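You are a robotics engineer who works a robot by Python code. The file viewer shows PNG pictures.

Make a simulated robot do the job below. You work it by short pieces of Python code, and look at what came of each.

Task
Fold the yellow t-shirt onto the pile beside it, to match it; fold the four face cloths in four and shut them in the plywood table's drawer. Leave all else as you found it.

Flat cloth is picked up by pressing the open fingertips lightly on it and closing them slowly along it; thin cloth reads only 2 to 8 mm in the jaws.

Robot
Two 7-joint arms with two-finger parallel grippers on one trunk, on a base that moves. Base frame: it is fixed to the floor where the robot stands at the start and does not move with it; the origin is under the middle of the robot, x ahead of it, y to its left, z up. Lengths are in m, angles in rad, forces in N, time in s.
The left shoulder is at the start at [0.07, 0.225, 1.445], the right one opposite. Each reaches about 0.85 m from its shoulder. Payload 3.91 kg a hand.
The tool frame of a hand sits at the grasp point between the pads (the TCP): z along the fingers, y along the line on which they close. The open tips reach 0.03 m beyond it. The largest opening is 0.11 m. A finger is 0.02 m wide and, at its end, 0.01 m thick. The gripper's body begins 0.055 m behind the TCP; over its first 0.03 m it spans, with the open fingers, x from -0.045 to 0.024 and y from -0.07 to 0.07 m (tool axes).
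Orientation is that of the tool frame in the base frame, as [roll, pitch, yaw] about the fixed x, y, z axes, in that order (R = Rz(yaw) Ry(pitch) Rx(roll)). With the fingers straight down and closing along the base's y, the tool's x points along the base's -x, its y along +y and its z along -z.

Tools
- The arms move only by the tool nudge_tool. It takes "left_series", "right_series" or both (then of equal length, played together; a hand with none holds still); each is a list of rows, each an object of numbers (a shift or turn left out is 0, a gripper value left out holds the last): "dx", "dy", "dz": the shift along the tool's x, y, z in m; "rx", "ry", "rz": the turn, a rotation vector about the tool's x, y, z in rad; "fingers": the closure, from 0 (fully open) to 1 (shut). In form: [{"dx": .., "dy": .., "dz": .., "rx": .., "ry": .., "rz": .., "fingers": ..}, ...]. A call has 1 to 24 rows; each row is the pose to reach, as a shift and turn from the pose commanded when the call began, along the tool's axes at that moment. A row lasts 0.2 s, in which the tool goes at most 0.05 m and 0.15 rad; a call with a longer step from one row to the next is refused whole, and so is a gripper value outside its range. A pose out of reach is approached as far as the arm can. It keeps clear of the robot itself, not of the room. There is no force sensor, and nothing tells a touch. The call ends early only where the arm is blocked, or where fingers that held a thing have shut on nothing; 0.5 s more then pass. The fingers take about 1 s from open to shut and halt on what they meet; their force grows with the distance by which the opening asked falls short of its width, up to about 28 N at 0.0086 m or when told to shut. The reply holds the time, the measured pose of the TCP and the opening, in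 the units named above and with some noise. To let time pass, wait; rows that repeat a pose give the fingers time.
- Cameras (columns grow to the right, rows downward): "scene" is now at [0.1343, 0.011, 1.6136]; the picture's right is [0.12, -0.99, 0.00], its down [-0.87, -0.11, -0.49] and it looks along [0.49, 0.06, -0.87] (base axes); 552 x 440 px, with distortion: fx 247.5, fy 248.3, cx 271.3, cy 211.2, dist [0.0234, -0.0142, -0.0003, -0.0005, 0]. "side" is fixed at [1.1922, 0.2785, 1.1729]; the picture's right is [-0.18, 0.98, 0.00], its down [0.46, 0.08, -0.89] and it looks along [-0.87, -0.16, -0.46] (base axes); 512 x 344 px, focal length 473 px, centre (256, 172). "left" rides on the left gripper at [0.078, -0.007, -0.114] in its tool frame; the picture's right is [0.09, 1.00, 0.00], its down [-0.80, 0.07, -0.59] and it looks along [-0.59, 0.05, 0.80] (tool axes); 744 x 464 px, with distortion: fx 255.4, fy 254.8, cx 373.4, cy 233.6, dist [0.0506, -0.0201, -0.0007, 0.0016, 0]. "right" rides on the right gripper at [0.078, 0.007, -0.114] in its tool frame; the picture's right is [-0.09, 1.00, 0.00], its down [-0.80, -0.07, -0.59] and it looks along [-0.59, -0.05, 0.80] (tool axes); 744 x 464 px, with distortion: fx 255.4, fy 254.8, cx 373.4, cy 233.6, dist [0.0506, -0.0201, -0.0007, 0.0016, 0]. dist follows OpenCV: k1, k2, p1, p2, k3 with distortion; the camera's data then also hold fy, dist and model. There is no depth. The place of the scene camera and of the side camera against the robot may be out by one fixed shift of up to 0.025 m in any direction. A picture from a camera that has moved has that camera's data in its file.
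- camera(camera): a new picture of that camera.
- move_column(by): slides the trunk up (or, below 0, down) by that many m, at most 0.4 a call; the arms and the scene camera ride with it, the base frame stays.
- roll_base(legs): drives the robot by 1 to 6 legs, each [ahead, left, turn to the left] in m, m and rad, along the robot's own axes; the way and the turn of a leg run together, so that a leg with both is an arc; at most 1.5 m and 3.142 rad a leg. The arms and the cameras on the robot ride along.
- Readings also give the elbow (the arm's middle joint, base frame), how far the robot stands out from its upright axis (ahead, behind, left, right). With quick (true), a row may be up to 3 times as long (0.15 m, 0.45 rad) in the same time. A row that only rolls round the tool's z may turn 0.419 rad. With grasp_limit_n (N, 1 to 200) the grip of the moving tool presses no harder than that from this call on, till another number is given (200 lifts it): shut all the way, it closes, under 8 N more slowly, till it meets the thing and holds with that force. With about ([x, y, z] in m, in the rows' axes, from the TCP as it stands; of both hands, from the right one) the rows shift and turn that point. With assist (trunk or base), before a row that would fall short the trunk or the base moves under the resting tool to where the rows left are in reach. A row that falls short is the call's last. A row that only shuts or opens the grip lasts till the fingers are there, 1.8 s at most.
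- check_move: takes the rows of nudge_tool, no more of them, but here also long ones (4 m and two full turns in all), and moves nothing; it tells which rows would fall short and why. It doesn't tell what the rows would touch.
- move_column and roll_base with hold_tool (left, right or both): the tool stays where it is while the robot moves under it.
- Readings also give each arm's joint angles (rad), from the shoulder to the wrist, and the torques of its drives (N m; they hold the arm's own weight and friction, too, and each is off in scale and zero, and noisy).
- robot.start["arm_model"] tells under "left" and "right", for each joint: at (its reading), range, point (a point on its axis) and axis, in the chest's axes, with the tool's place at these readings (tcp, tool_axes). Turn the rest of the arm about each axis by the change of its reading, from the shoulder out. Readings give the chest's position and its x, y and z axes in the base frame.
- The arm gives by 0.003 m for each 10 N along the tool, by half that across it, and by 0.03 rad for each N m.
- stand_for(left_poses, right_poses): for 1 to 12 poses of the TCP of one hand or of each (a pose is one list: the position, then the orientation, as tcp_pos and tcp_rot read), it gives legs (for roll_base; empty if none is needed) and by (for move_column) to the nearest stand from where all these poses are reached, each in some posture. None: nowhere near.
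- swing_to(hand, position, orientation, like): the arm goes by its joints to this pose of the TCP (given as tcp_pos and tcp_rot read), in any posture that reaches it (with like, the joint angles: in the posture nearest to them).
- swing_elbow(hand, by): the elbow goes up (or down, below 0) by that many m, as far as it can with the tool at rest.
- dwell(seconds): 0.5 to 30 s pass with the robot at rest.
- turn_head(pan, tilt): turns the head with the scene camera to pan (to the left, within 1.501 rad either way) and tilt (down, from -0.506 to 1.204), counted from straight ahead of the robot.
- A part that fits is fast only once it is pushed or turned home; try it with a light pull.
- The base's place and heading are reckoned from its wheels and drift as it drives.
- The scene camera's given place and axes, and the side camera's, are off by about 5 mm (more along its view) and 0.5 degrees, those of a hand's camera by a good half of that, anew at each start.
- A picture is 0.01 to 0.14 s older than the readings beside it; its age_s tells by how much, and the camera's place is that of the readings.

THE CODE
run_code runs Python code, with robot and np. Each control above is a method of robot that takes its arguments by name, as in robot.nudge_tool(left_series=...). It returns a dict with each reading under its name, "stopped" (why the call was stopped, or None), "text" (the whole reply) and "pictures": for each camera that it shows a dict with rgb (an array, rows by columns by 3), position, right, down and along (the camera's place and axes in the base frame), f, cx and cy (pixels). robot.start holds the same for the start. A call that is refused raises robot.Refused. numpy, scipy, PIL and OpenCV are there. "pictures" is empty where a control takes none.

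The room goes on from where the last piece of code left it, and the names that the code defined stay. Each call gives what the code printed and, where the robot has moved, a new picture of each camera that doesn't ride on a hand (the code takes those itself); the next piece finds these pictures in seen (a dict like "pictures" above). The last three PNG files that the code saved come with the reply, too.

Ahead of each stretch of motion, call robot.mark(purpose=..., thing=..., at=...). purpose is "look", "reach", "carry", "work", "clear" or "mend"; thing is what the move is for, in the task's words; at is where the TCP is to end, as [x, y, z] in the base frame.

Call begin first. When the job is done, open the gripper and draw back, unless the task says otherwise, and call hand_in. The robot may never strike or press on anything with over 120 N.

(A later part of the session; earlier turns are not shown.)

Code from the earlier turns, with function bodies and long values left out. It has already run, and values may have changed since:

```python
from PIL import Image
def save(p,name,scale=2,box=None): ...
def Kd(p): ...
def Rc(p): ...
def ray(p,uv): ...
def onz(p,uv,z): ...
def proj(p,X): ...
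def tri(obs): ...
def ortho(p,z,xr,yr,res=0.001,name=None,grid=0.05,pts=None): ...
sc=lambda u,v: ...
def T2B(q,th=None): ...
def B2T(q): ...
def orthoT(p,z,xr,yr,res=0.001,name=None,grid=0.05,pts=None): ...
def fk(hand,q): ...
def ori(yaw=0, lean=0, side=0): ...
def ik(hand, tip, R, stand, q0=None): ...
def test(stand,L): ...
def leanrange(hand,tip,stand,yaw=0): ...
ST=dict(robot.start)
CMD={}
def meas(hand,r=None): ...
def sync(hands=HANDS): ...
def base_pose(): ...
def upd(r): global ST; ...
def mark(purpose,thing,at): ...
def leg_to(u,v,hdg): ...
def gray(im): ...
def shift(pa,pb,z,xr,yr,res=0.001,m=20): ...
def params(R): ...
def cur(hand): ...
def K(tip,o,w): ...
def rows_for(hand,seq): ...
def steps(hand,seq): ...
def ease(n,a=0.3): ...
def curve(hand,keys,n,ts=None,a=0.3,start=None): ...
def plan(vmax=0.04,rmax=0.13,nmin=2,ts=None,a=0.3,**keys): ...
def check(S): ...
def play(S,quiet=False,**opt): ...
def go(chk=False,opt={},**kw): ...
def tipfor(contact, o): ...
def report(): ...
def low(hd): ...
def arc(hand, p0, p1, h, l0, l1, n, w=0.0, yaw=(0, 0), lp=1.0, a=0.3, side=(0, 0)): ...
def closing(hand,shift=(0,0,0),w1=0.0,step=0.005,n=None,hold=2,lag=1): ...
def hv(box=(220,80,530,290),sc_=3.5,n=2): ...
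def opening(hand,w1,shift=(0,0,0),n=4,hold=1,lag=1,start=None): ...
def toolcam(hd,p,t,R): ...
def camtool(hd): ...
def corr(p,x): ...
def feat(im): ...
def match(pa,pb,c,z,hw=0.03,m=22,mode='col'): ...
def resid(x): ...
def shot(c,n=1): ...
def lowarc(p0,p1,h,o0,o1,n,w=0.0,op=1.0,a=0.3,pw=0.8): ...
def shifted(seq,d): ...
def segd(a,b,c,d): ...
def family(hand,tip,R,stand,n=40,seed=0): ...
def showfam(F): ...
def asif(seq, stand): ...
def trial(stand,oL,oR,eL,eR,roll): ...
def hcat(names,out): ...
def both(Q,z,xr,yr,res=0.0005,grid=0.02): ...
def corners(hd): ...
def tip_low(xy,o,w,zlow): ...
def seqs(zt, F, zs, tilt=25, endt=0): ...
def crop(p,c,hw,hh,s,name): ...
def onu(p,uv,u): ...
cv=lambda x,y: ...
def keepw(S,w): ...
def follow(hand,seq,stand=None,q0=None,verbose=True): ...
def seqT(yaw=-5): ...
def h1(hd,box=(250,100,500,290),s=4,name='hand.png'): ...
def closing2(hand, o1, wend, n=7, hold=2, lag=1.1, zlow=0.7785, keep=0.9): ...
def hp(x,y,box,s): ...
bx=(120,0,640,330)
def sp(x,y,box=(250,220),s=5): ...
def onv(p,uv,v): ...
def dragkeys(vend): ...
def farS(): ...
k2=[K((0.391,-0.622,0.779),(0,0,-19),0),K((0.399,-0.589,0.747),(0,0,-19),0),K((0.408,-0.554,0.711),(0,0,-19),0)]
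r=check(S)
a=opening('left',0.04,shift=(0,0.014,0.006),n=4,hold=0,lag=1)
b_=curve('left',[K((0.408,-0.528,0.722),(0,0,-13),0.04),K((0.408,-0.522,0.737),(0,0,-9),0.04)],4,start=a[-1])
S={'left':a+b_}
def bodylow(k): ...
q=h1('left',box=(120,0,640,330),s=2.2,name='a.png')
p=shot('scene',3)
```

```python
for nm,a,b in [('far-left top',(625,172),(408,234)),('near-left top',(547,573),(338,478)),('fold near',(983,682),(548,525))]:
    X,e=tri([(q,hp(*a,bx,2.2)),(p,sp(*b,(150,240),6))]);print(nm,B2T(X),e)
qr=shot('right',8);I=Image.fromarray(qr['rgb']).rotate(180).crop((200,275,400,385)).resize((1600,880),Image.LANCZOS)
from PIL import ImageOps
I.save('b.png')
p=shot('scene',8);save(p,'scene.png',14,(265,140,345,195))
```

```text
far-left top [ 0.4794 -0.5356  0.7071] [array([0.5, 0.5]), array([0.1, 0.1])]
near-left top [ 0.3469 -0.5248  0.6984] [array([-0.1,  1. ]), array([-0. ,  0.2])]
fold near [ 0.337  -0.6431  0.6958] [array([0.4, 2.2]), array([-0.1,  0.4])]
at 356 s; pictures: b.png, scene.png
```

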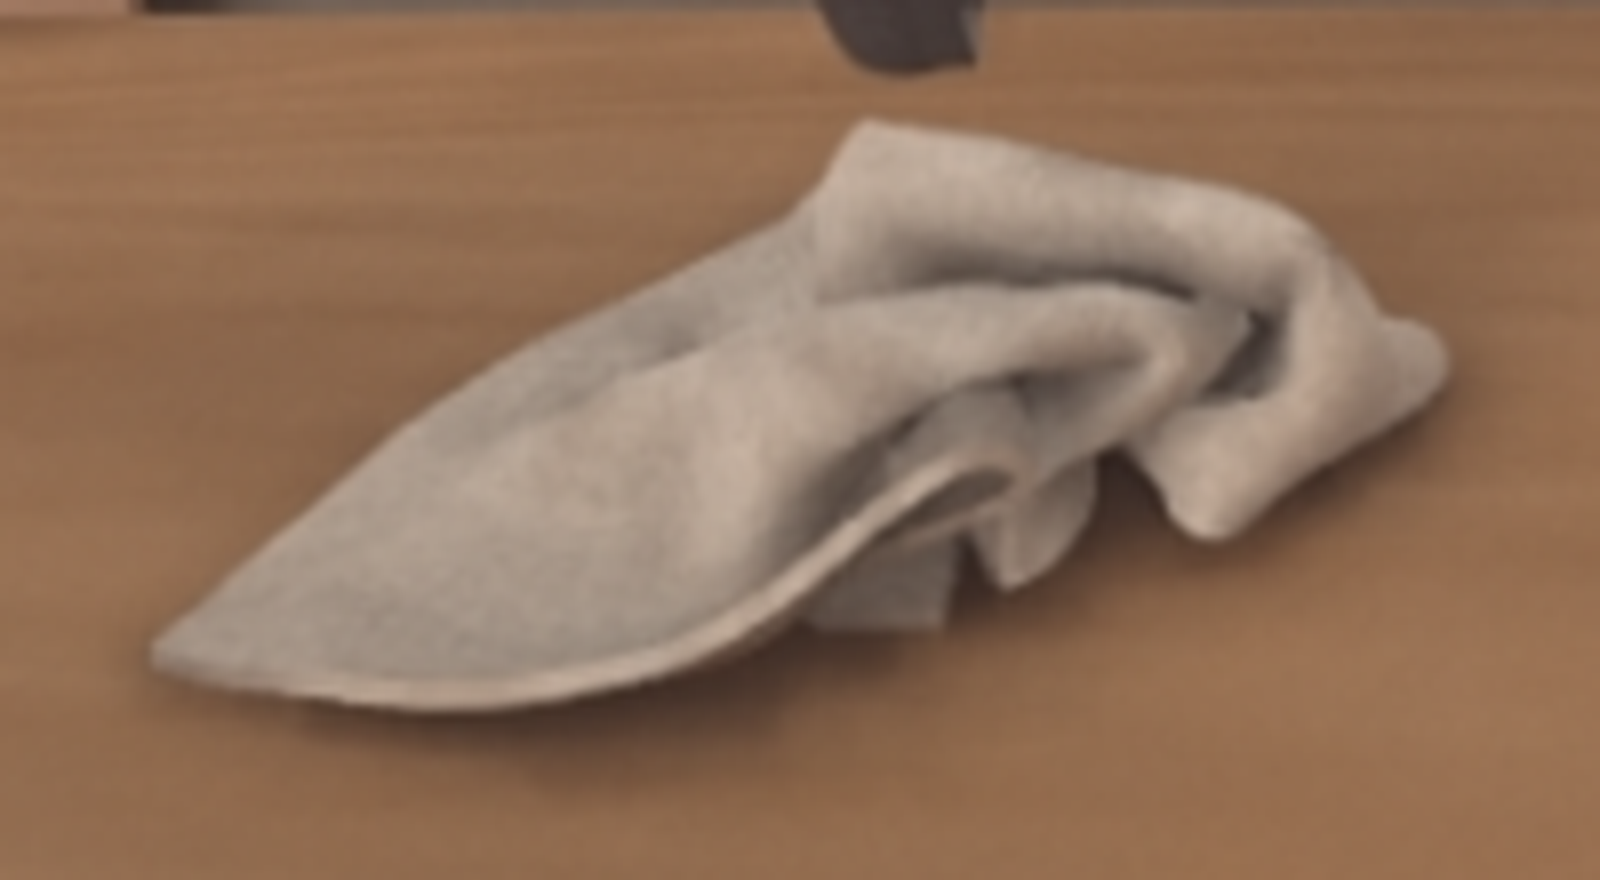

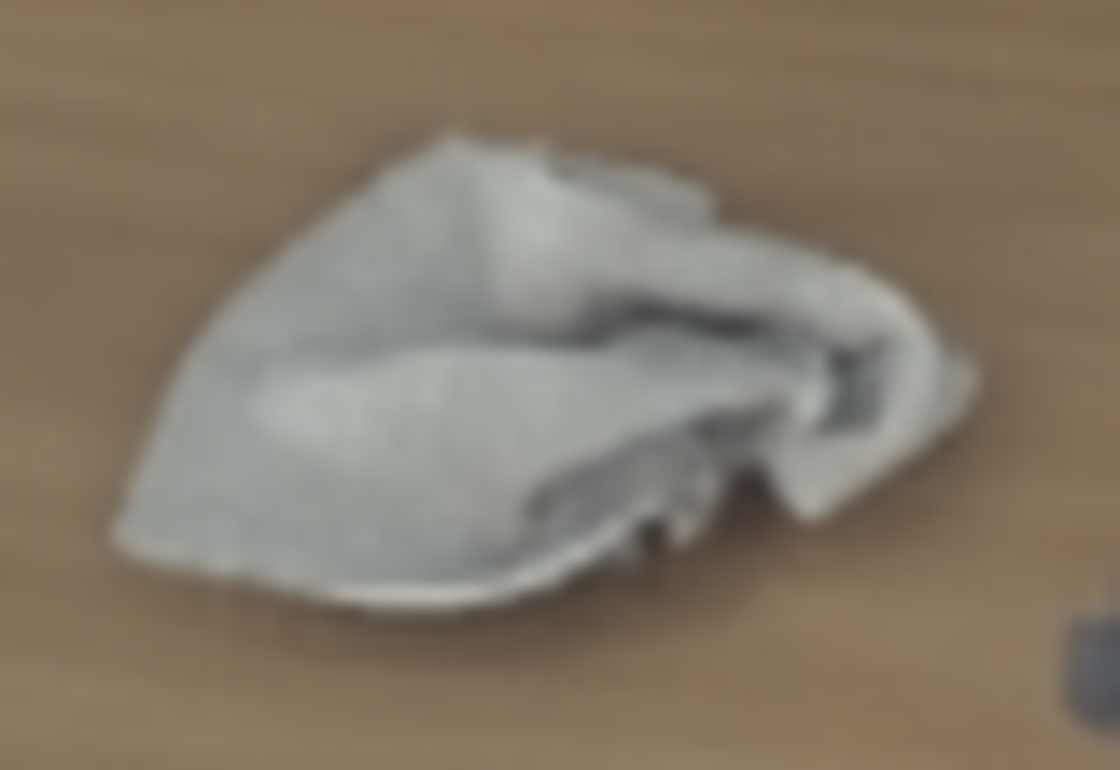

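```python
def byfinger(xy,o,w,zlow,sg=-1):
    # pose whose finger on side sg (+1 = hand's left) has its tip centre over xy and the lowest corner at zlow
    R=ori(*o);c=np.array([xy[0],xy[1],0.])-R@[0,sg*(w/2+0.004),0]
    return K(tip_low(c[:2],o,w,zlow),o,w)
b=base_pose();stand=[b[0],b[1],b[2],1.28]
w=0.03
def wseq(y):
    f=np.array([np.cos(np.radians(y)),np.sin(np.radians(y))]);l=np.array([-f[1],f[0]]);d=np.array([np.cos(np.radians(-15)),np.sin(np.radians(-15))])
    s=np.sign(l@d);o=(y,np.degrees(np.arcsin(np.sin(np.radians(37))*(d@f))),np.degrees(np.arcsin(np.sin(np.radians(37))*(d@l))))
    return [K((0.84,-0.68,0.84),o,w),byfinger((0.888,-0.70),o,w,0.782,-s),byfinger((0.78,-0.665),(y,o[1]/2,o[2]/2),w,0.782,-s),byfinger((0.66,-0.63),(y,0,3*s),w,0.782,-s),
      K((0.70,-0.72,0.95),(y+4,0,30*s),0),K((0.74,-0.82,1.08),(y+9,0,55*s),0),K((0.76,-0.88,1.17),(y+13,0,65*s),0),K((0.68,-0.82,1.0),(y+13,0,60*s),0),K((0.59,-0.74,0.87),(y+13,0,50*s),0),K((0.53,-0.68,0.80),(y+13,0,38*s),0)]
for y in (-148,32):
    print(y)
    q0=np.array([0.55,0.2,-0.5,1.0,-0.5,-0.9,-1.2 if y<0 else 1.6])
    follow('left',wseq(y),stand,q0)
```

```text
-148
[   0.84    -0.68     0.84  -148.     -24.232   26.113] e 0.000 a 0.00 [ 0.7   0.23 -0.68  1.06 -0.57 -0.8  -1.48] elb [ 0.41 -0.47  1.07] cf 0.156
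[   0.894   -0.716    0.795 -148.     -24.232   26.113] e 0.000 a 0.00 [ 0.98 -0.13 -0.59  0.24 -0.3  -0.52 -1.86] elb [ 0.46 -0.58  1.13] cf 0.169
[   0.789   -0.681    0.789 -148.     -12.116   13.056] e 0.000 a 0.00 [ 0.66  0.04 -0.45  0.9  -0.62 -1.1  -1.61] elb [ 0.41 -0.52  1.05] cf 0.151
[   0.67    -0.646    0.783 -148.       0.       3.   ] e 0.000 a 0.00 [ 0.35 -0.08 -0.07  1.25 -0.82 -1.58 -1.67] elb [ 0.33 -0.55  1.01] cf 0.137
[   0.7    -0.72    0.95 -144.      0.     30.  ] e 0.011 a 0.08 [ 0.39 -0.35  0.22  1.57 -1.42 -1.54 -1.21] elb [ 0.34 -0.62  1.03] cf 0.119
[   0.74   -0.82    1.08 -139.      0.     55.  ] e 0.000 a 0.00 [ 0.46 -0.35  0.02  1.67 -1.19 -1.22 -1.1 ] elb [ 0.35 -0.63  1.04] cf 0.127
[   0.76   -0.88    1.17 -135.      0.     65.  ] e 0.000 a 0.00 [ 0.56 -0.29 -0.24  1.68 -0.8  -1.11 -1.12] elb [ 0.38 -0.62  1.05] cf 0.133
[   0.68   -0.82    1.   -135.      0.     60.  ] e 0.000 a 0.00 [ 0.08 -0.03 -0.32  1.92 -0.66 -0.9  -1.27] elb [ 0.25 -0.54  0.98] cf 0.147
[   0.59   -0.74    0.87 -135.      0.     50.  ] e 0.000 a 0.00 [-0.27  0.17 -0.25  2.01 -0.62 -0.76 -1.37] elb [ 0.15 -0.48  0.99] cf 0.154
[   0.53   -0.68    0.8  -135.      0.     38.  ] e 0.000 a 0.00 [-0.41  0.27 -0.19  2.01 -0.65 -0.8  -1.37] elb [ 0.11 -0.45  1.01] cf 0.153
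32
[  0.84   -0.68    0.84   32.     24.232 -26.113] e 0.000 a 0.00 [ 0.65  0.17 -0.57  1.07 -0.51 -0.86  1.51] elb [ 0.4  -0.48  1.05] cf 0.153
[  0.894  -0.716   0.795  32.     24.232 -26.113] e 0.000 a 0.00 [ 0.96 -0.13 -0.53  0.27 -0.27 -0.55  1.21] elb [ 0.46 -0.57  1.12] cf 0.155
[  0.789  -0.681   0.789  32.     12.116 -13.056] e 0.000 a 0.00 [ 0.62  0.02 -0.39  0.93 -0.52 -1.14  1.41] elb [ 0.4  -0.53  1.05] cf 0.140
[ 0.67  -0.646  0.783 32.     0.    -3.   ] e 0.000 a 0.00 [ 0.32 -0.08 -0.08  1.29 -0.68 -1.59  1.35] elb [ 0.32 -0.55  1.  ] cf 0.118
[  0.7   -0.72   0.95  36.     0.   -30.  ] e 0.011 a 0.08 [ 0.39 -0.35  0.22  1.57 -1.42 -1.54  1.93] elb [ 0.34 -0.62  1.03] cf 0.127
[  0.74  -0.82   1.08  41.     0.   -55.  ] e 0.000 a 0.00 [ 0.46 -0.35  0.02  1.67 -1.19 -1.22  2.04] elb [ 0.35 -0.63  1.04] cf 0.160
[  0.76  -0.88   1.17  45.     0.   -65.  ] e 0.000 a 0.00 [ 0.56 -0.29 -0.24  1.68 -0.8  -1.11  2.02] elb [ 0.38 -0.62  1.05] cf 0.162
[  0.68  -0.82   1.    45.     0.   -60.  ] e 0.000 a 0.00 [ 0.08 -0.03 -0.32  1.92 -0.66 -0.9   1.87] elb [ 0.25 -0.54  0.98] cf 0.163
[  0.59  -0.74   0.87  45.     0.   -50.  ] e 0.000 a 0.00 [-0.27  0.17 -0.25  2.01 -0.62 -0.76  1.77] elb [ 0.15 -0.48  0.99] cf 0.162
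[  0.53  -0.68   0.8   45.     0.   -38.  ] e 0.000 a 0.00 [-0.41  0.27 -0.19  2.01 -0.65 -0.8   1.77] elb [ 0.11 -0.45  1.01] cf 0.161
at 356 s; pictures: none, as the robot has not moved
```

```python
oW=(32,26,-28);w=0.03
S=plan(left=[K((0.415,-0.53,0.84),(2,4,-10),0.04),K((0.56,-0.575,0.96),(14,13,-17),0.034),K((0.78,-0.66,1.0),oW,w)],
       right=[K((0.71,-0.965,1.005),(14,38,0),0.055),K((0.68,-1.03,1.02),(30,36,0),0.042),K((0.63,-1.10,1.04),(50,34,0),0.03)],ts=[0,0.25,0.6,1],vmax=0.042)
print(len(S['left']));r=check(S)
if 'every row' in r['text']:
    mark('reach','white face cloth',(0.875,-0.71,0.82));play(S,quiet=True)
    print(ST['stopped'],meas('left')[0],meas('right')[0])
    if not ST['stopped']:
        r=robot.move_column(by=-0.16);upd(r);sync();report()
        q=shot('left',4);Image.fromarray(q['rgb']).rotate(180).resize((1488,928),Image.LANCZOS).save('a.png')
        orthoT(q,0.783,(0.80,1.06),(-0.94,-0.62),0.0004,'o_left.png',0.02)
```

```text
20
check: every row is in reach
None [ 0.7795 -0.6595  0.9999] [ 0.6303 -1.0999  1.0396]
t 364.8 stopped None base [ 0.1424 -0.747  -0.4145  1.2656]
  left tip [ 0.7785 -0.6586  0.8402] err mm [0. 0. 0.] rot err [0. 0. 0.] w 0.0328
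     q [ 0.553  0.456 -0.73   1.463 -0.634 -0.836  1.866] tau [14.57  0.02  6.31  5.92  0.87  0.53 -0.13] elbow [ 0.371  -0.4042  1.039 ]
  right tip [ 0.6298 -1.0991  0.8809] err mm [0. 0. 0.] rot err [0. 0. 0.] w 0.032
     q [ 0.037  1.011  0.017  1.646 -1.255 -0.105  0.661] tau [ 9.69 11.67  7.43  3.89  0.67  0.31  0.1 ] elbow [ 0.2338 -1.228   1.108 ]
at 365 s; pictures: scene, side, a.png, o_left.png
```

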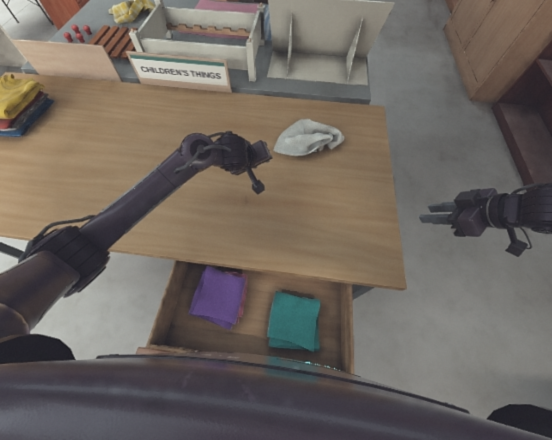

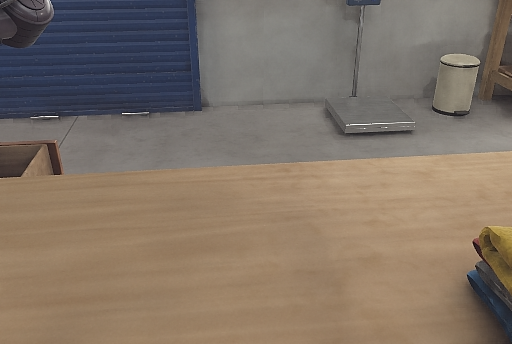

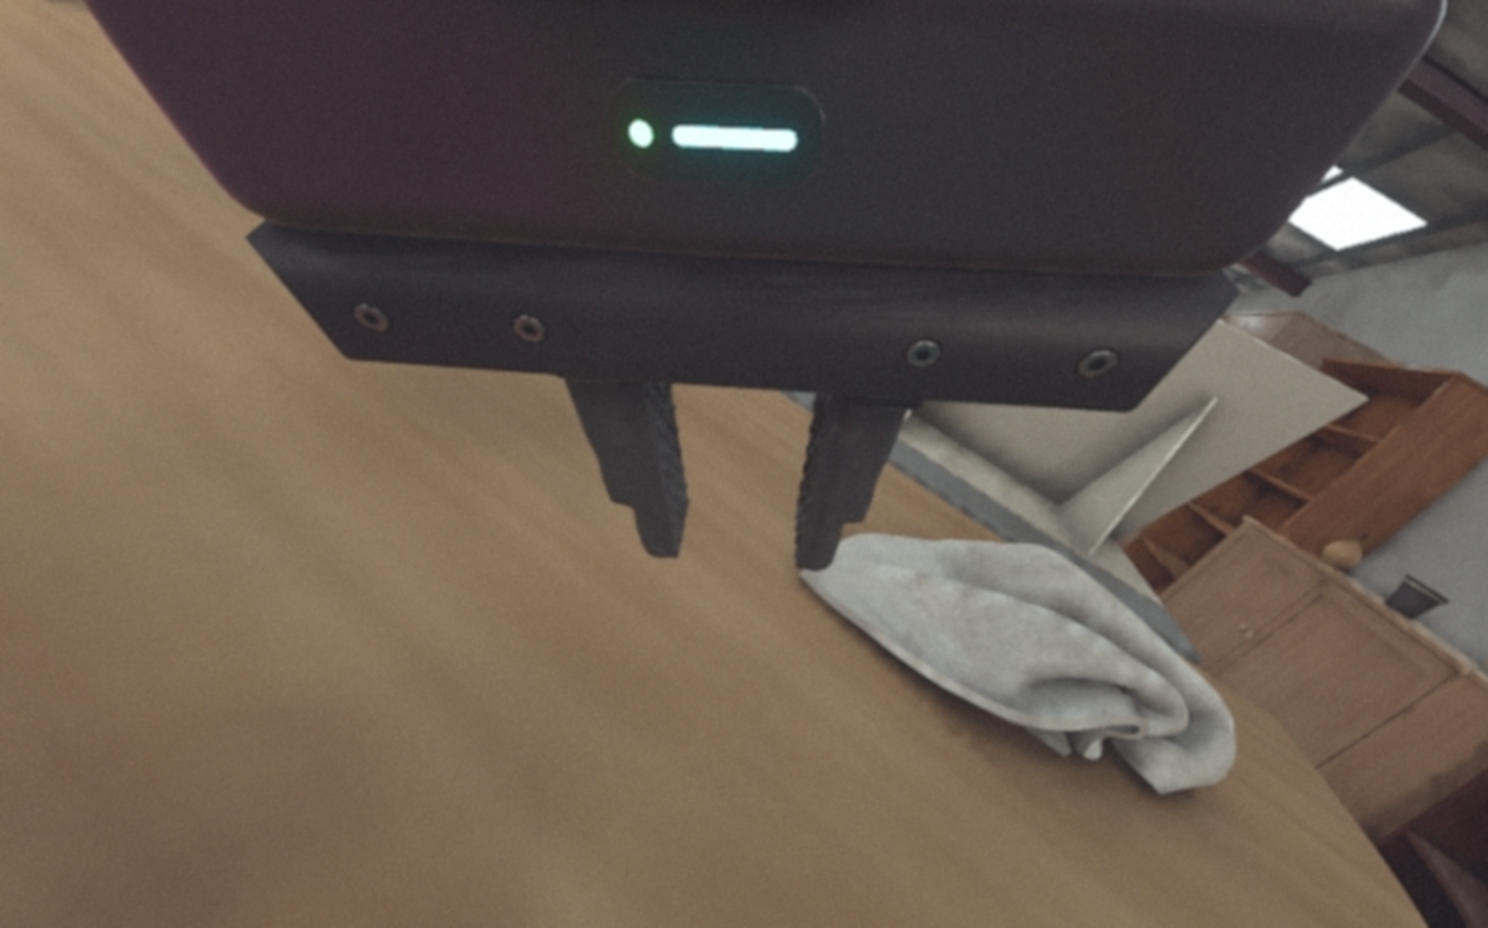

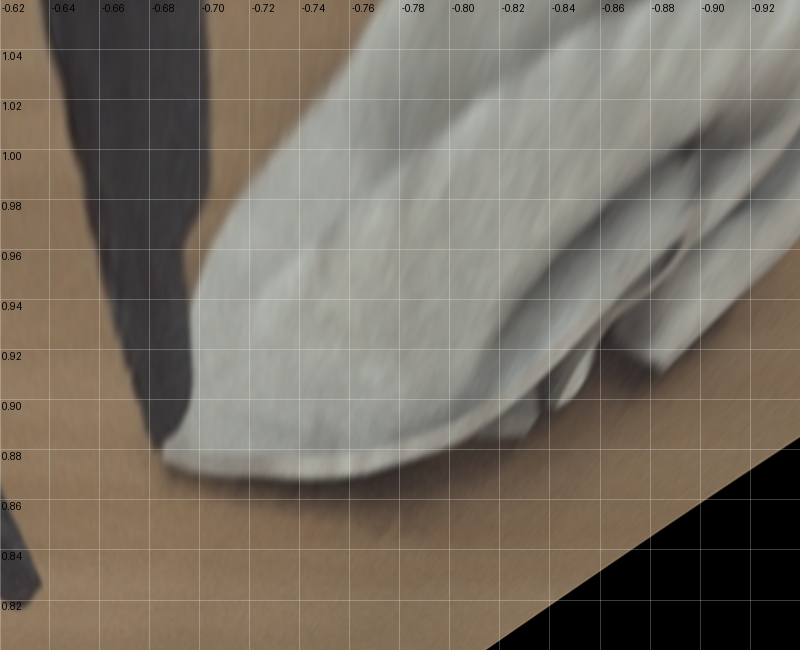

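```python
w=CMD['left'][2];print(w)
kW=byfinger((0.892,-0.704),oW,w,0.7816,1);print(kW)
k1=kW.copy();k1[:3]+=[-0.014,0.004,0.028]
S=plan(left=[k1,kW],ts=[0,0.6,1],nmin=9,a=0.4)
def dragW():
    return [byfinger((0.78,-0.67),(32,14,-15),w,0.7816,1),byfinger((0.70,-0.645),(32,4,-5),w,0.7814,1),byfinger((0.665,-0.635),(32,0,-2),w,0.7812,1)]
r=check({'left':S['left']+dragW()})
if 'every row' in r['text']:
    mark('reach','white face cloth',kW[:3]+[-0.018,0.005,0.024]);play(S);print(corners('left'))
    q=h1('left',box=(120,0,640,330),s=2.2,name='a.png')
```

```text
0.03220310933125378
[  0.8979  -0.7212   0.7962  32.      26.     -28.       0.0322]
check: every row is in reach
t 367.0 stopped None base [ 0.1423 -0.747  -0.4145  1.2657]
  left tip [ 0.8997 -0.7224  0.7976] err mm [ 1.8 -1.2  1.4] rot err [-0.    -0.006  0.002] w 0.0324
     q [ 0.941 -0.021 -0.815  0.475 -0.387 -0.52   1.548] tau [18.12 -2.84  2.73  4.71  0.58  0.46 -0.1 ] elbow [ 0.4627 -0.5459  1.1   ]
  right tip [ 0.6297 -1.0991  0.8801] err mm [-0.2 -0.  -0.8] rot err [ 0.001 -0.002 -0.001] w 0.032
     q [ 0.033  1.011  0.019  1.648 -1.253 -0.106  0.661] tau [ 9.52 11.35  7.28  3.91  0.54  0.4   0.11] elbow [ 0.2338 -1.228   1.107 ]
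[np.float64(0.7829), np.float64(0.8)]
at 367 s; pictures: scene, side, a.png
```

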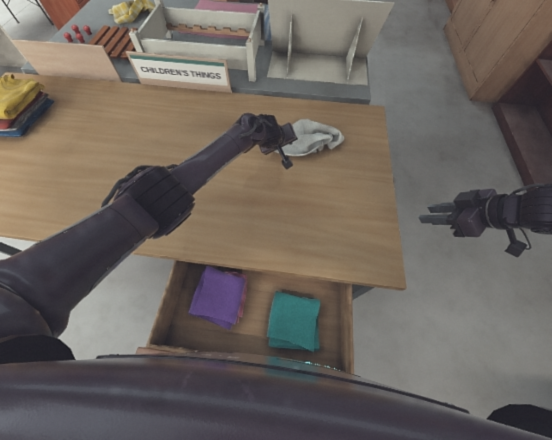

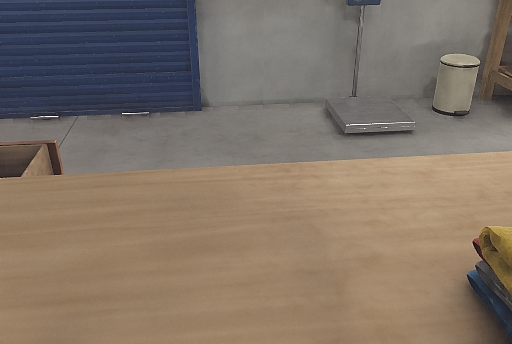

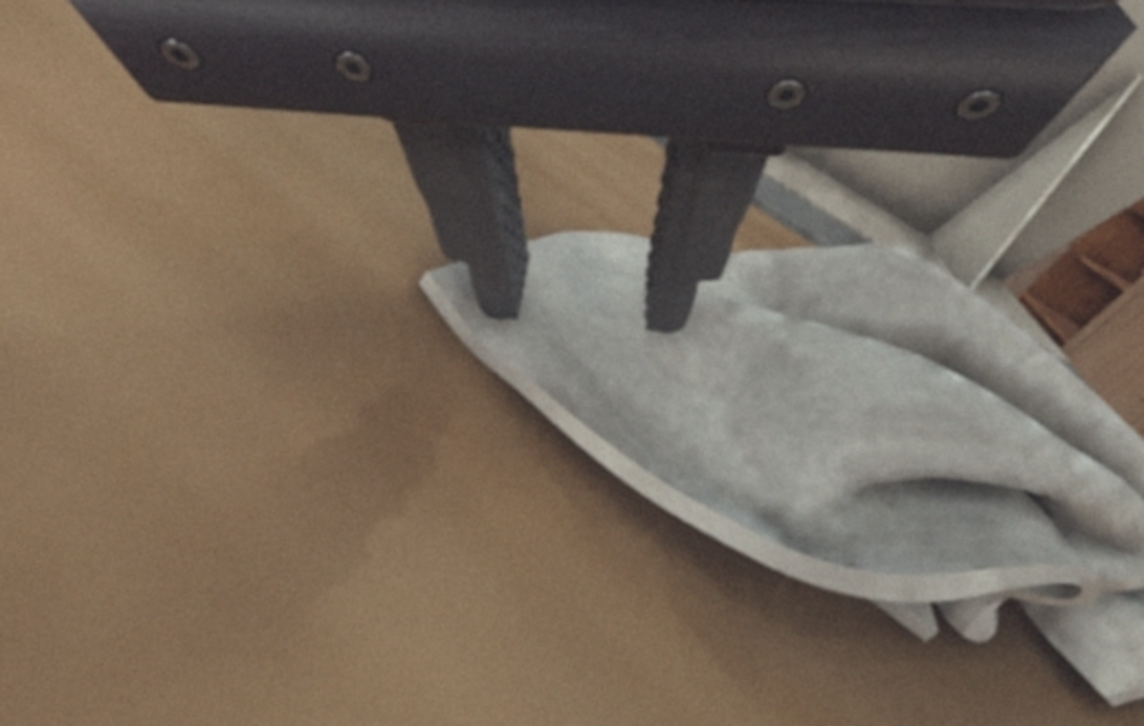

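```python
seq=[]
for s in ease(14,0.35):
    o=(32,26*(1-s),-28*(1-s)-2*s)
    seq.append(byfinger((0.892+(0.668-0.892)*s,-0.704+(-0.635+0.704)*s),o,w,0.7816-0.0003*s,1))
S={'left':seq};print(steps('left',seq));r=check(S)
if 'every row' in r['text']:
    mark('carry','white face cloth',seq[-1][:3]+[0,0,0.03]);play(S);print(corners('left'))
    q=h1('left',box=(120,0,640,330),s=2.2,name='a.png')
    p=shot('scene',3);orthoT(p,0.785,(0.46,0.96),(-1.0,-0.5),0.0006,'o_scene.png',0.05)
```

```text
(np.float64(0.02036660421268608), np.float64(0.06155315922554352))
check: every row is in reach
t 370.3 stopped None base [ 0.1424 -0.747  -0.4145  1.265 ]
  left tip [ 0.6808 -0.6535  0.7841] err mm [ 2.2 -1.5  2. ] rot err [ 0.002 -0.01  -0.009] w 0.0324
     q [ 0.571 -0.012 -0.152  1.03  -1.471 -1.473  2.164] tau [11.9  -2.1   1.1   4.8  -0.19  0.04 -0.09] elbow [ 0.3919 -0.5313  1.023 ]
  right tip [ 0.6297 -1.0995  0.88  ] err mm [-0.1 -0.3 -0.9] rot err [ 0.002 -0.001  0.   ] w 0.032
     q [ 0.037  1.011  0.019  1.648 -1.255 -0.105  0.663] tau [ 9.59 11.31  7.18  3.72  0.68  0.33  0.02] elbow [ 0.2338 -1.228   1.107 ]
[np.float64(0.7831), np.float64(0.7847)]
at 370 s; pictures: scene, side, a.png, o_scene.png
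```

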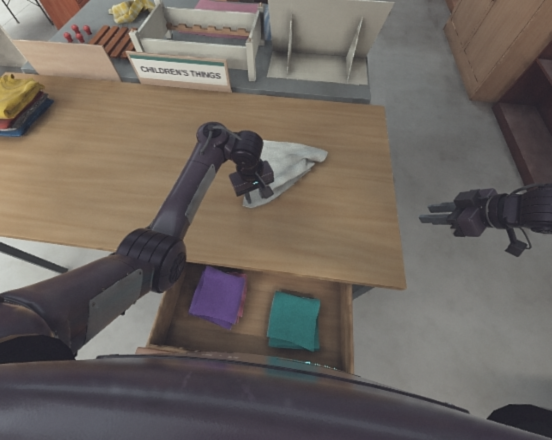

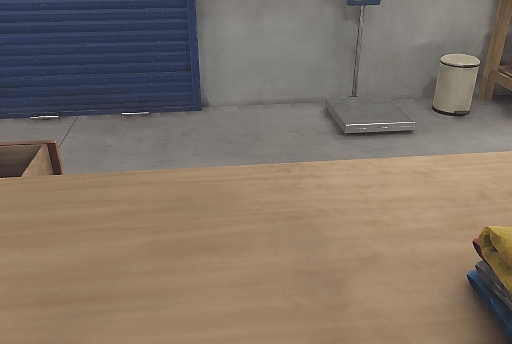

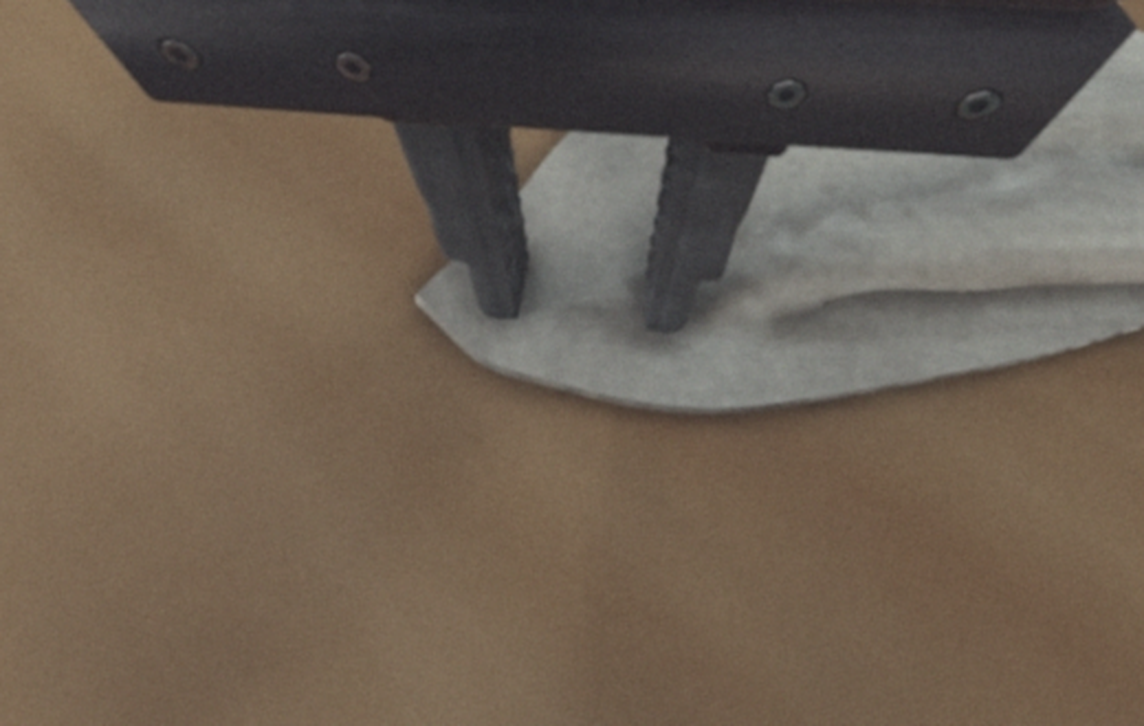

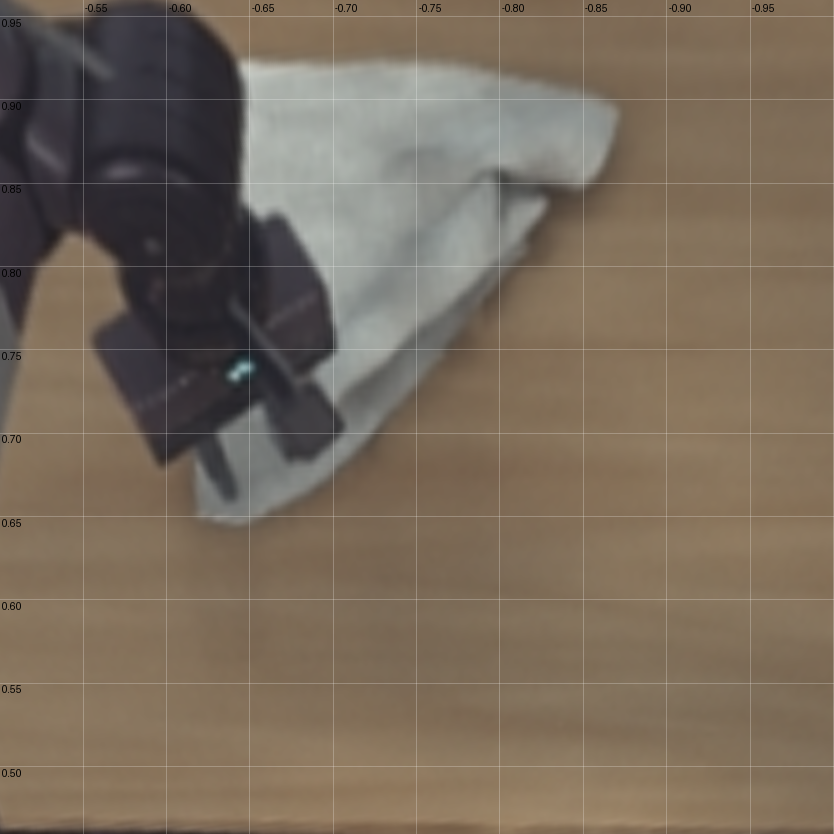

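```python
qr=shot('right',6);Image.fromarray(qr['rgb']).rotate(180).resize((1488,928),Image.LANCZOS).save('b.png')
q=shot('left',6);I=Image.fromarray(q['rgb']).rotate(180).crop((400,170,744,380)).resize((1376,840),Image.LANCZOS);I.save('a.png')
p=shot('scene',8);save(p,'scene.png',11,(235,130,340,215))
```

```text
at 370 s; pictures: b.png, a.png, scene.png
```

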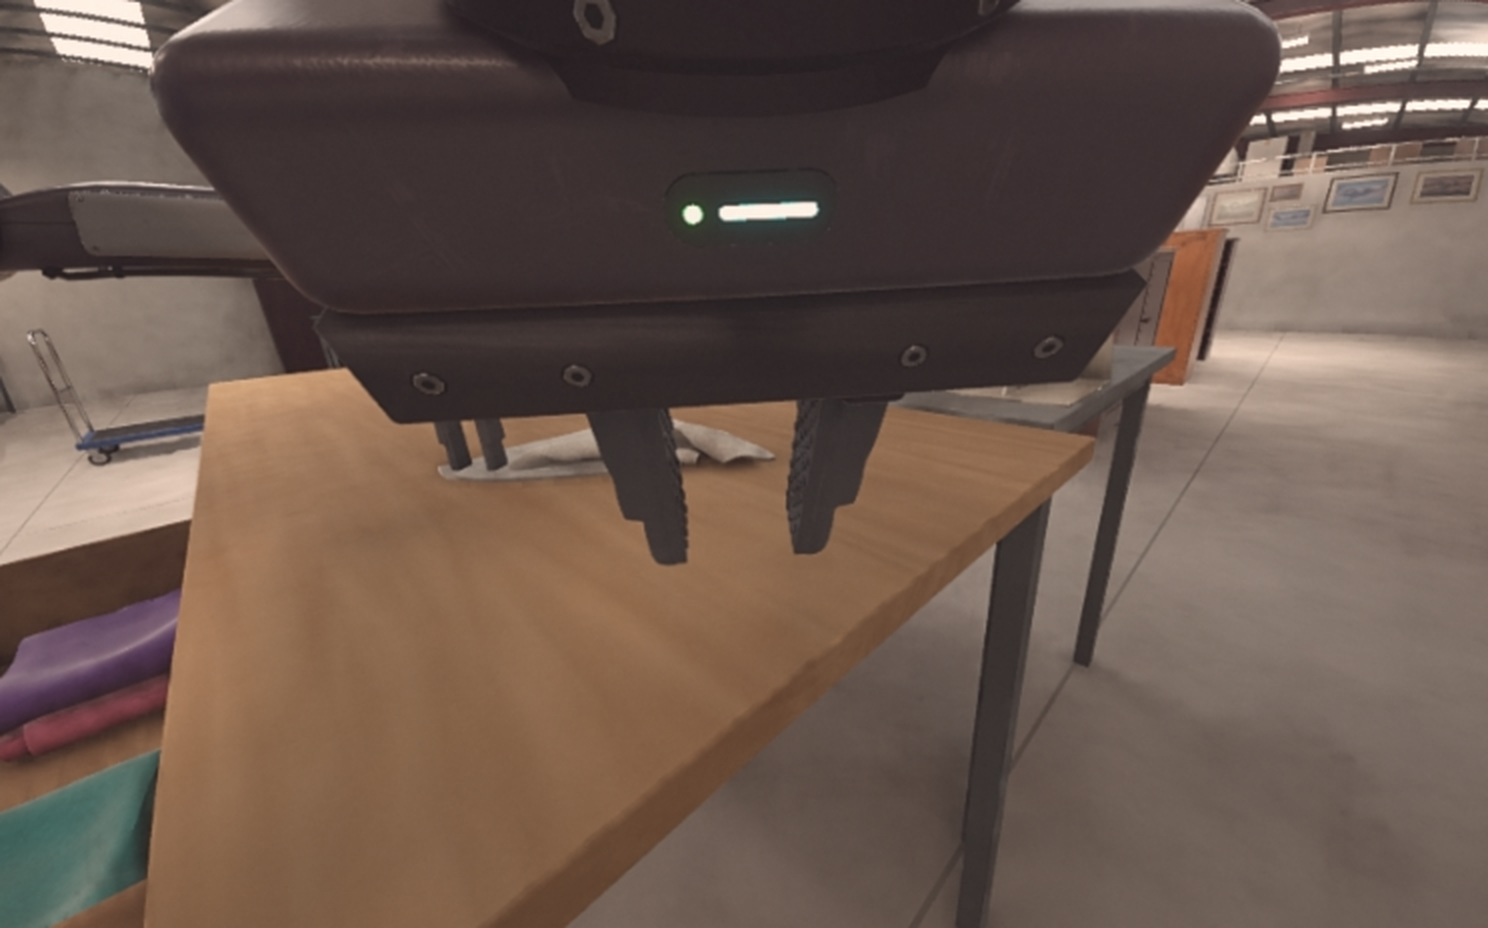

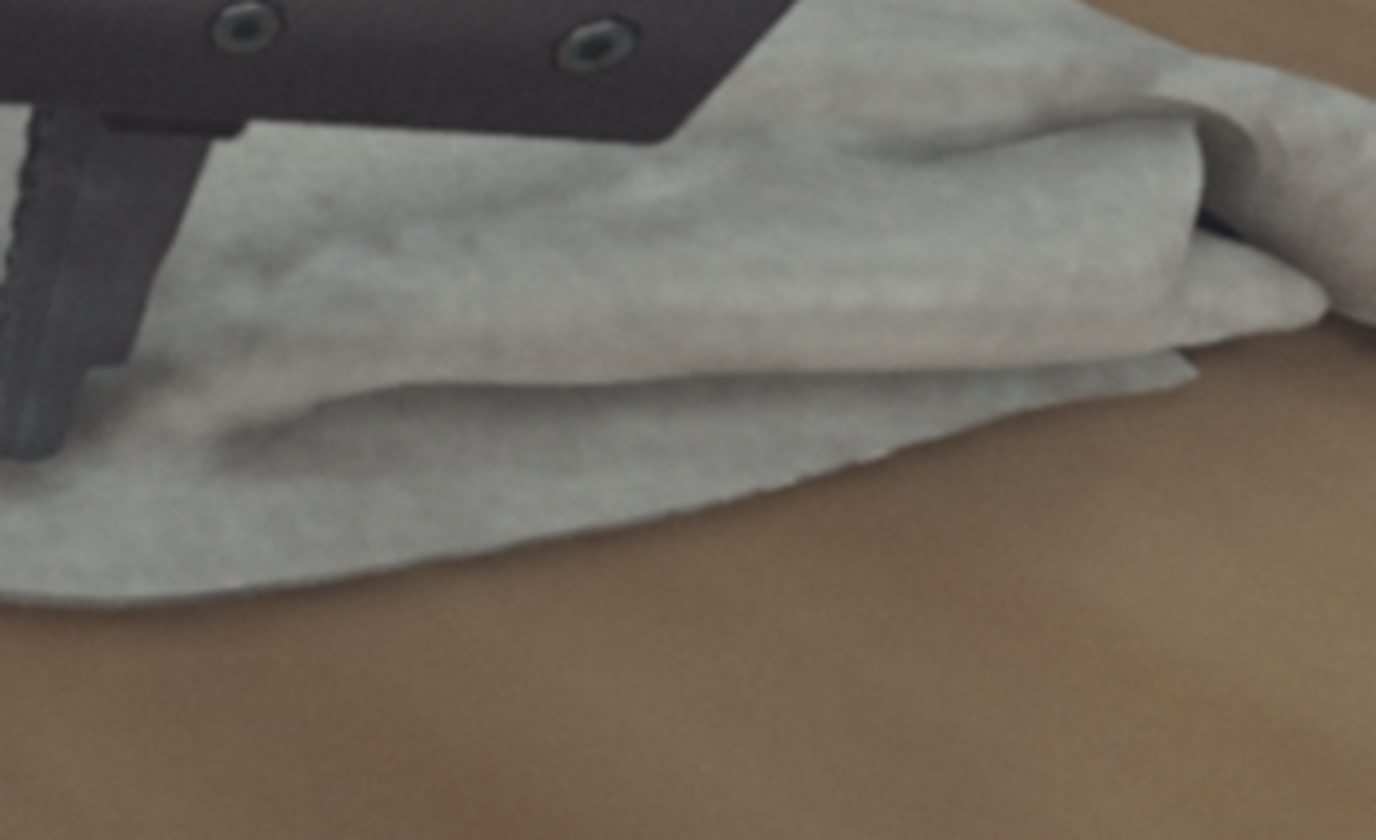

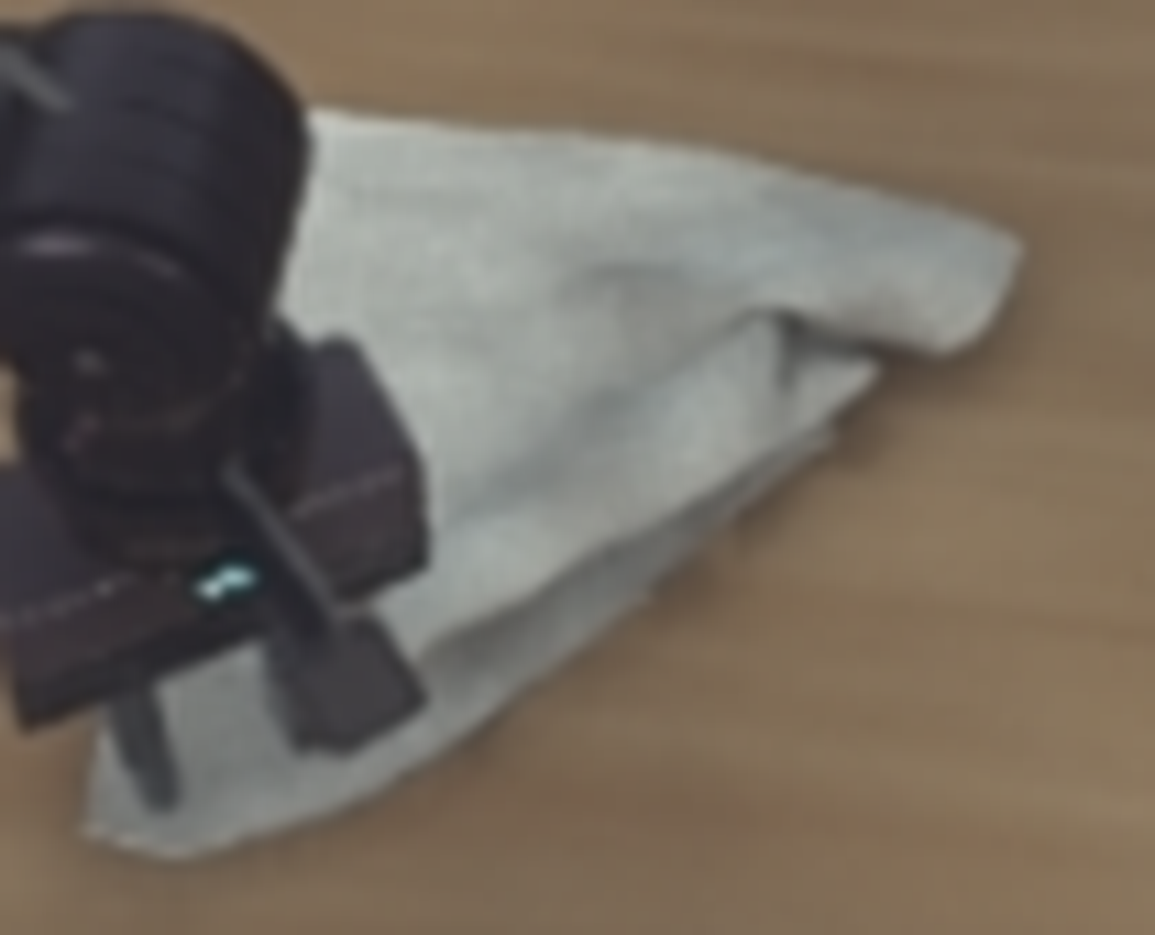

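```python
orthoT(q,0.783,(0.62,0.92),(-0.92,-0.58),0.0004,'o_left.png',0.02)
oB=(42,25,0);wB=CMD['right'][2]
S=plan(right=[K((0.70,-0.96,0.87),(46,30,0),wB),K((0.768,-0.826,0.825),oB,wB)],vmax=0.036)
print(len(S['right']));r=check({'right':S['right']+[K((0.80,-0.795,0.786),oB,wB)]})
if 'every row' in r['text']:
    mark('reach','white face cloth',(0.79,-0.803,0.813));play(S)
    qr=h1('right',box=(150,40,600,330),s=2.6,name='b.png')
    orthoT(qr,0.783,(0.68,0.92),(-0.92,-0.66),0.0003,'o_right.png',0.02)
```

```text
12
check: every row is in reach
t 373.1 stopped None base [ 0.1424 -0.747  -0.4145  1.2656]
  left tip [ 0.6808 -0.6535  0.784 ] err mm [ 2.1 -1.5  1.9] rot err [ 0.001 -0.008 -0.007] w 0.0324
     q [ 0.569 -0.016 -0.15   1.03  -1.471 -1.477  2.168] tau [12.06 -0.96  0.7   4.91 -0.09  0.1  -0.13] elbow [ 0.3917 -0.5322  1.024 ]
  right tip [ 0.7666 -0.8254  0.8231] err mm [-1.4  0.6 -1.9] rot err [0.001 0.001 0.008] w 0.032
     q [ 0.742  0.318 -0.679  1.143 -1.084 -0.717  0.892] tau [16.56  1.17  5.55  6.54  0.45  0.18  0.14] elbow [ 0.4157 -1.0563  1.063 ]
at 373 s; pictures: scene, side, o_left.png, b.png, o_right.png
```

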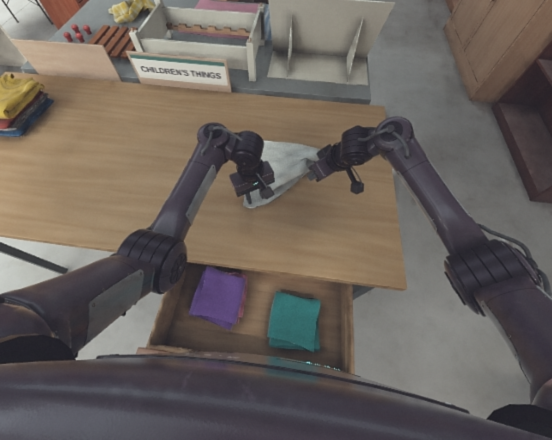

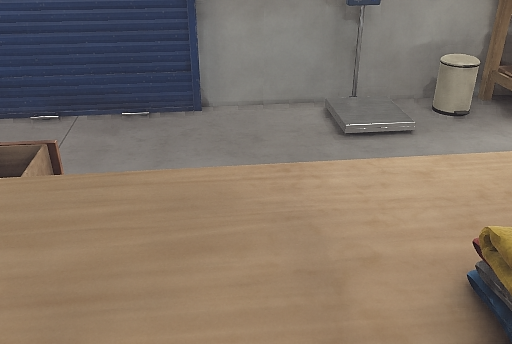

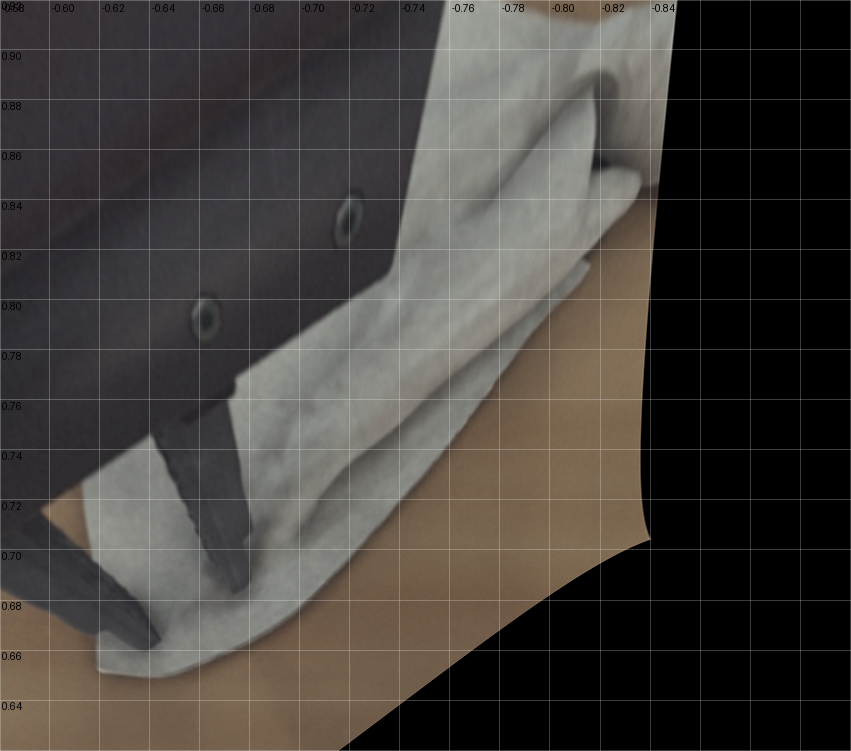

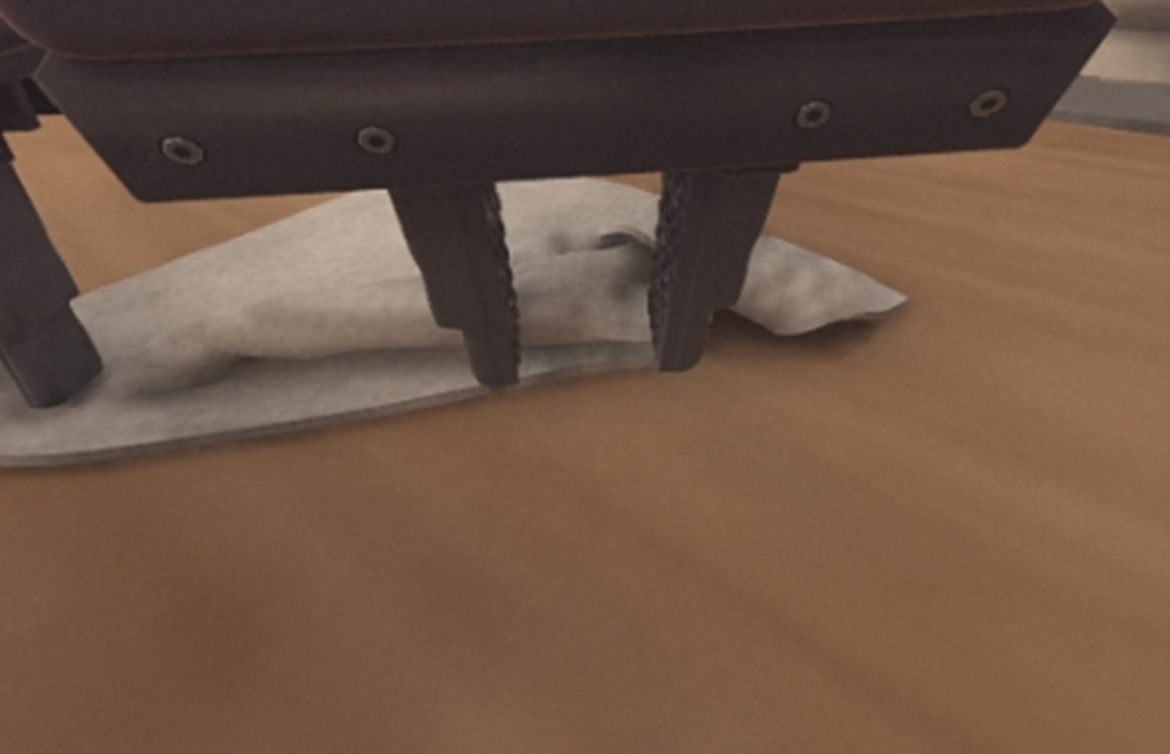

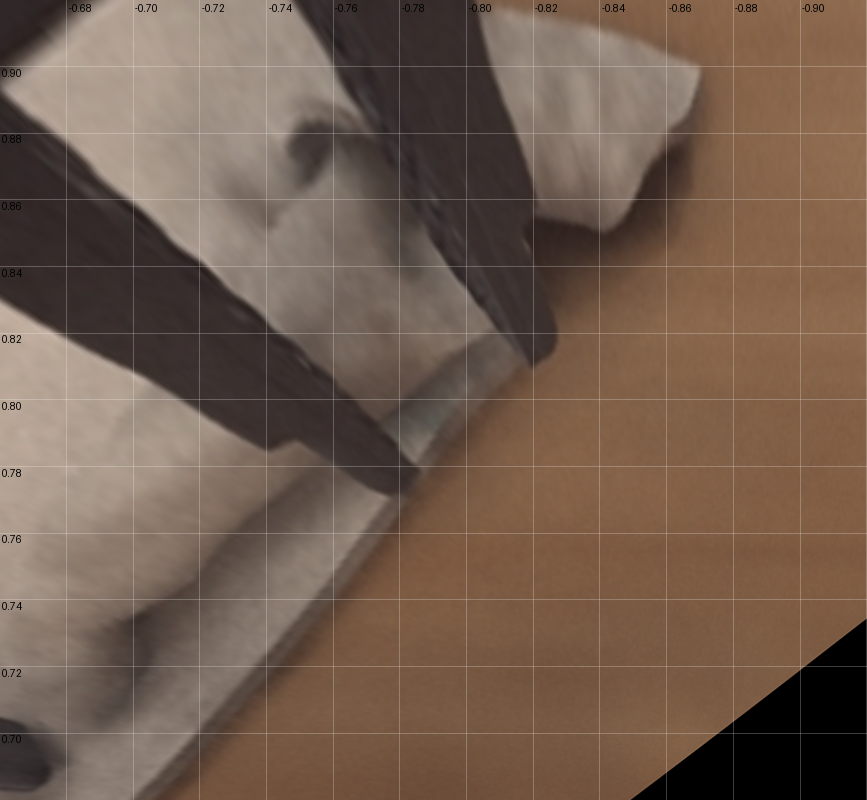

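```python
oB=(49,38,0);nB=np.array([np.cos(np.radians(49)),np.sin(np.radians(49)),0])
pB=tip_low((0.7912,-0.778),oB,wB,0.7816)
S=plan(right=[K(pB-0.018*nB+[0,0,0.012],oB,wB),K(pB-0.003*nB+[0,0,0.006],oB,wB),K(pB,oB,wB)],ts=[0,0.5,0.8,1],nmin=8,a=0.35)
r=check(S)
if 'every row' in r['text']:
    mark('reach','white face cloth',pB-0.018*nB+[0,0,0.024]);play(S);print(corners('right'))
    qr=h1('right',box=(200,60,550,300),s=3.2,name='b.png')
    q=shot('left',3);I=Image.fromarray(q['rgb']).rotate(180).crop((400,170,744,380)).resize((1204,735),Image.LANCZOS);I.save('a.png')
```

```text
check: every row is in reach
t 375.0 stopped None base [ 0.1424 -0.747  -0.4145  1.2657]
  left tip [ 0.6806 -0.6534  0.7841] err mm [ 2.  -1.4  2. ] rot err [ 0.002 -0.01  -0.007] w 0.0324
     q [ 0.569 -0.014 -0.154  1.03  -1.466 -1.473  2.164] tau [12.21 -1.07  0.71  4.95 -0.16  0.13 -0.12] elbow [ 0.3919 -0.5313  1.024 ]
  right tip [ 0.7903 -0.7772  0.789 ] err mm [-0.9  0.8  1.3] rot err [ 0.001 -0.005 -0.   ] w 0.032
     q [ 0.691  0.271 -0.744  1.012 -0.768 -0.442  0.571] tau [15.25 -0.52  3.23  4.83  0.28  0.18  0.05] elbow [ 0.4075 -1.0414  1.05  ]
[np.float64(0.7828), np.float64(0.7829)]
at 375 s; pictures: scene, side, b.png, a.png
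```

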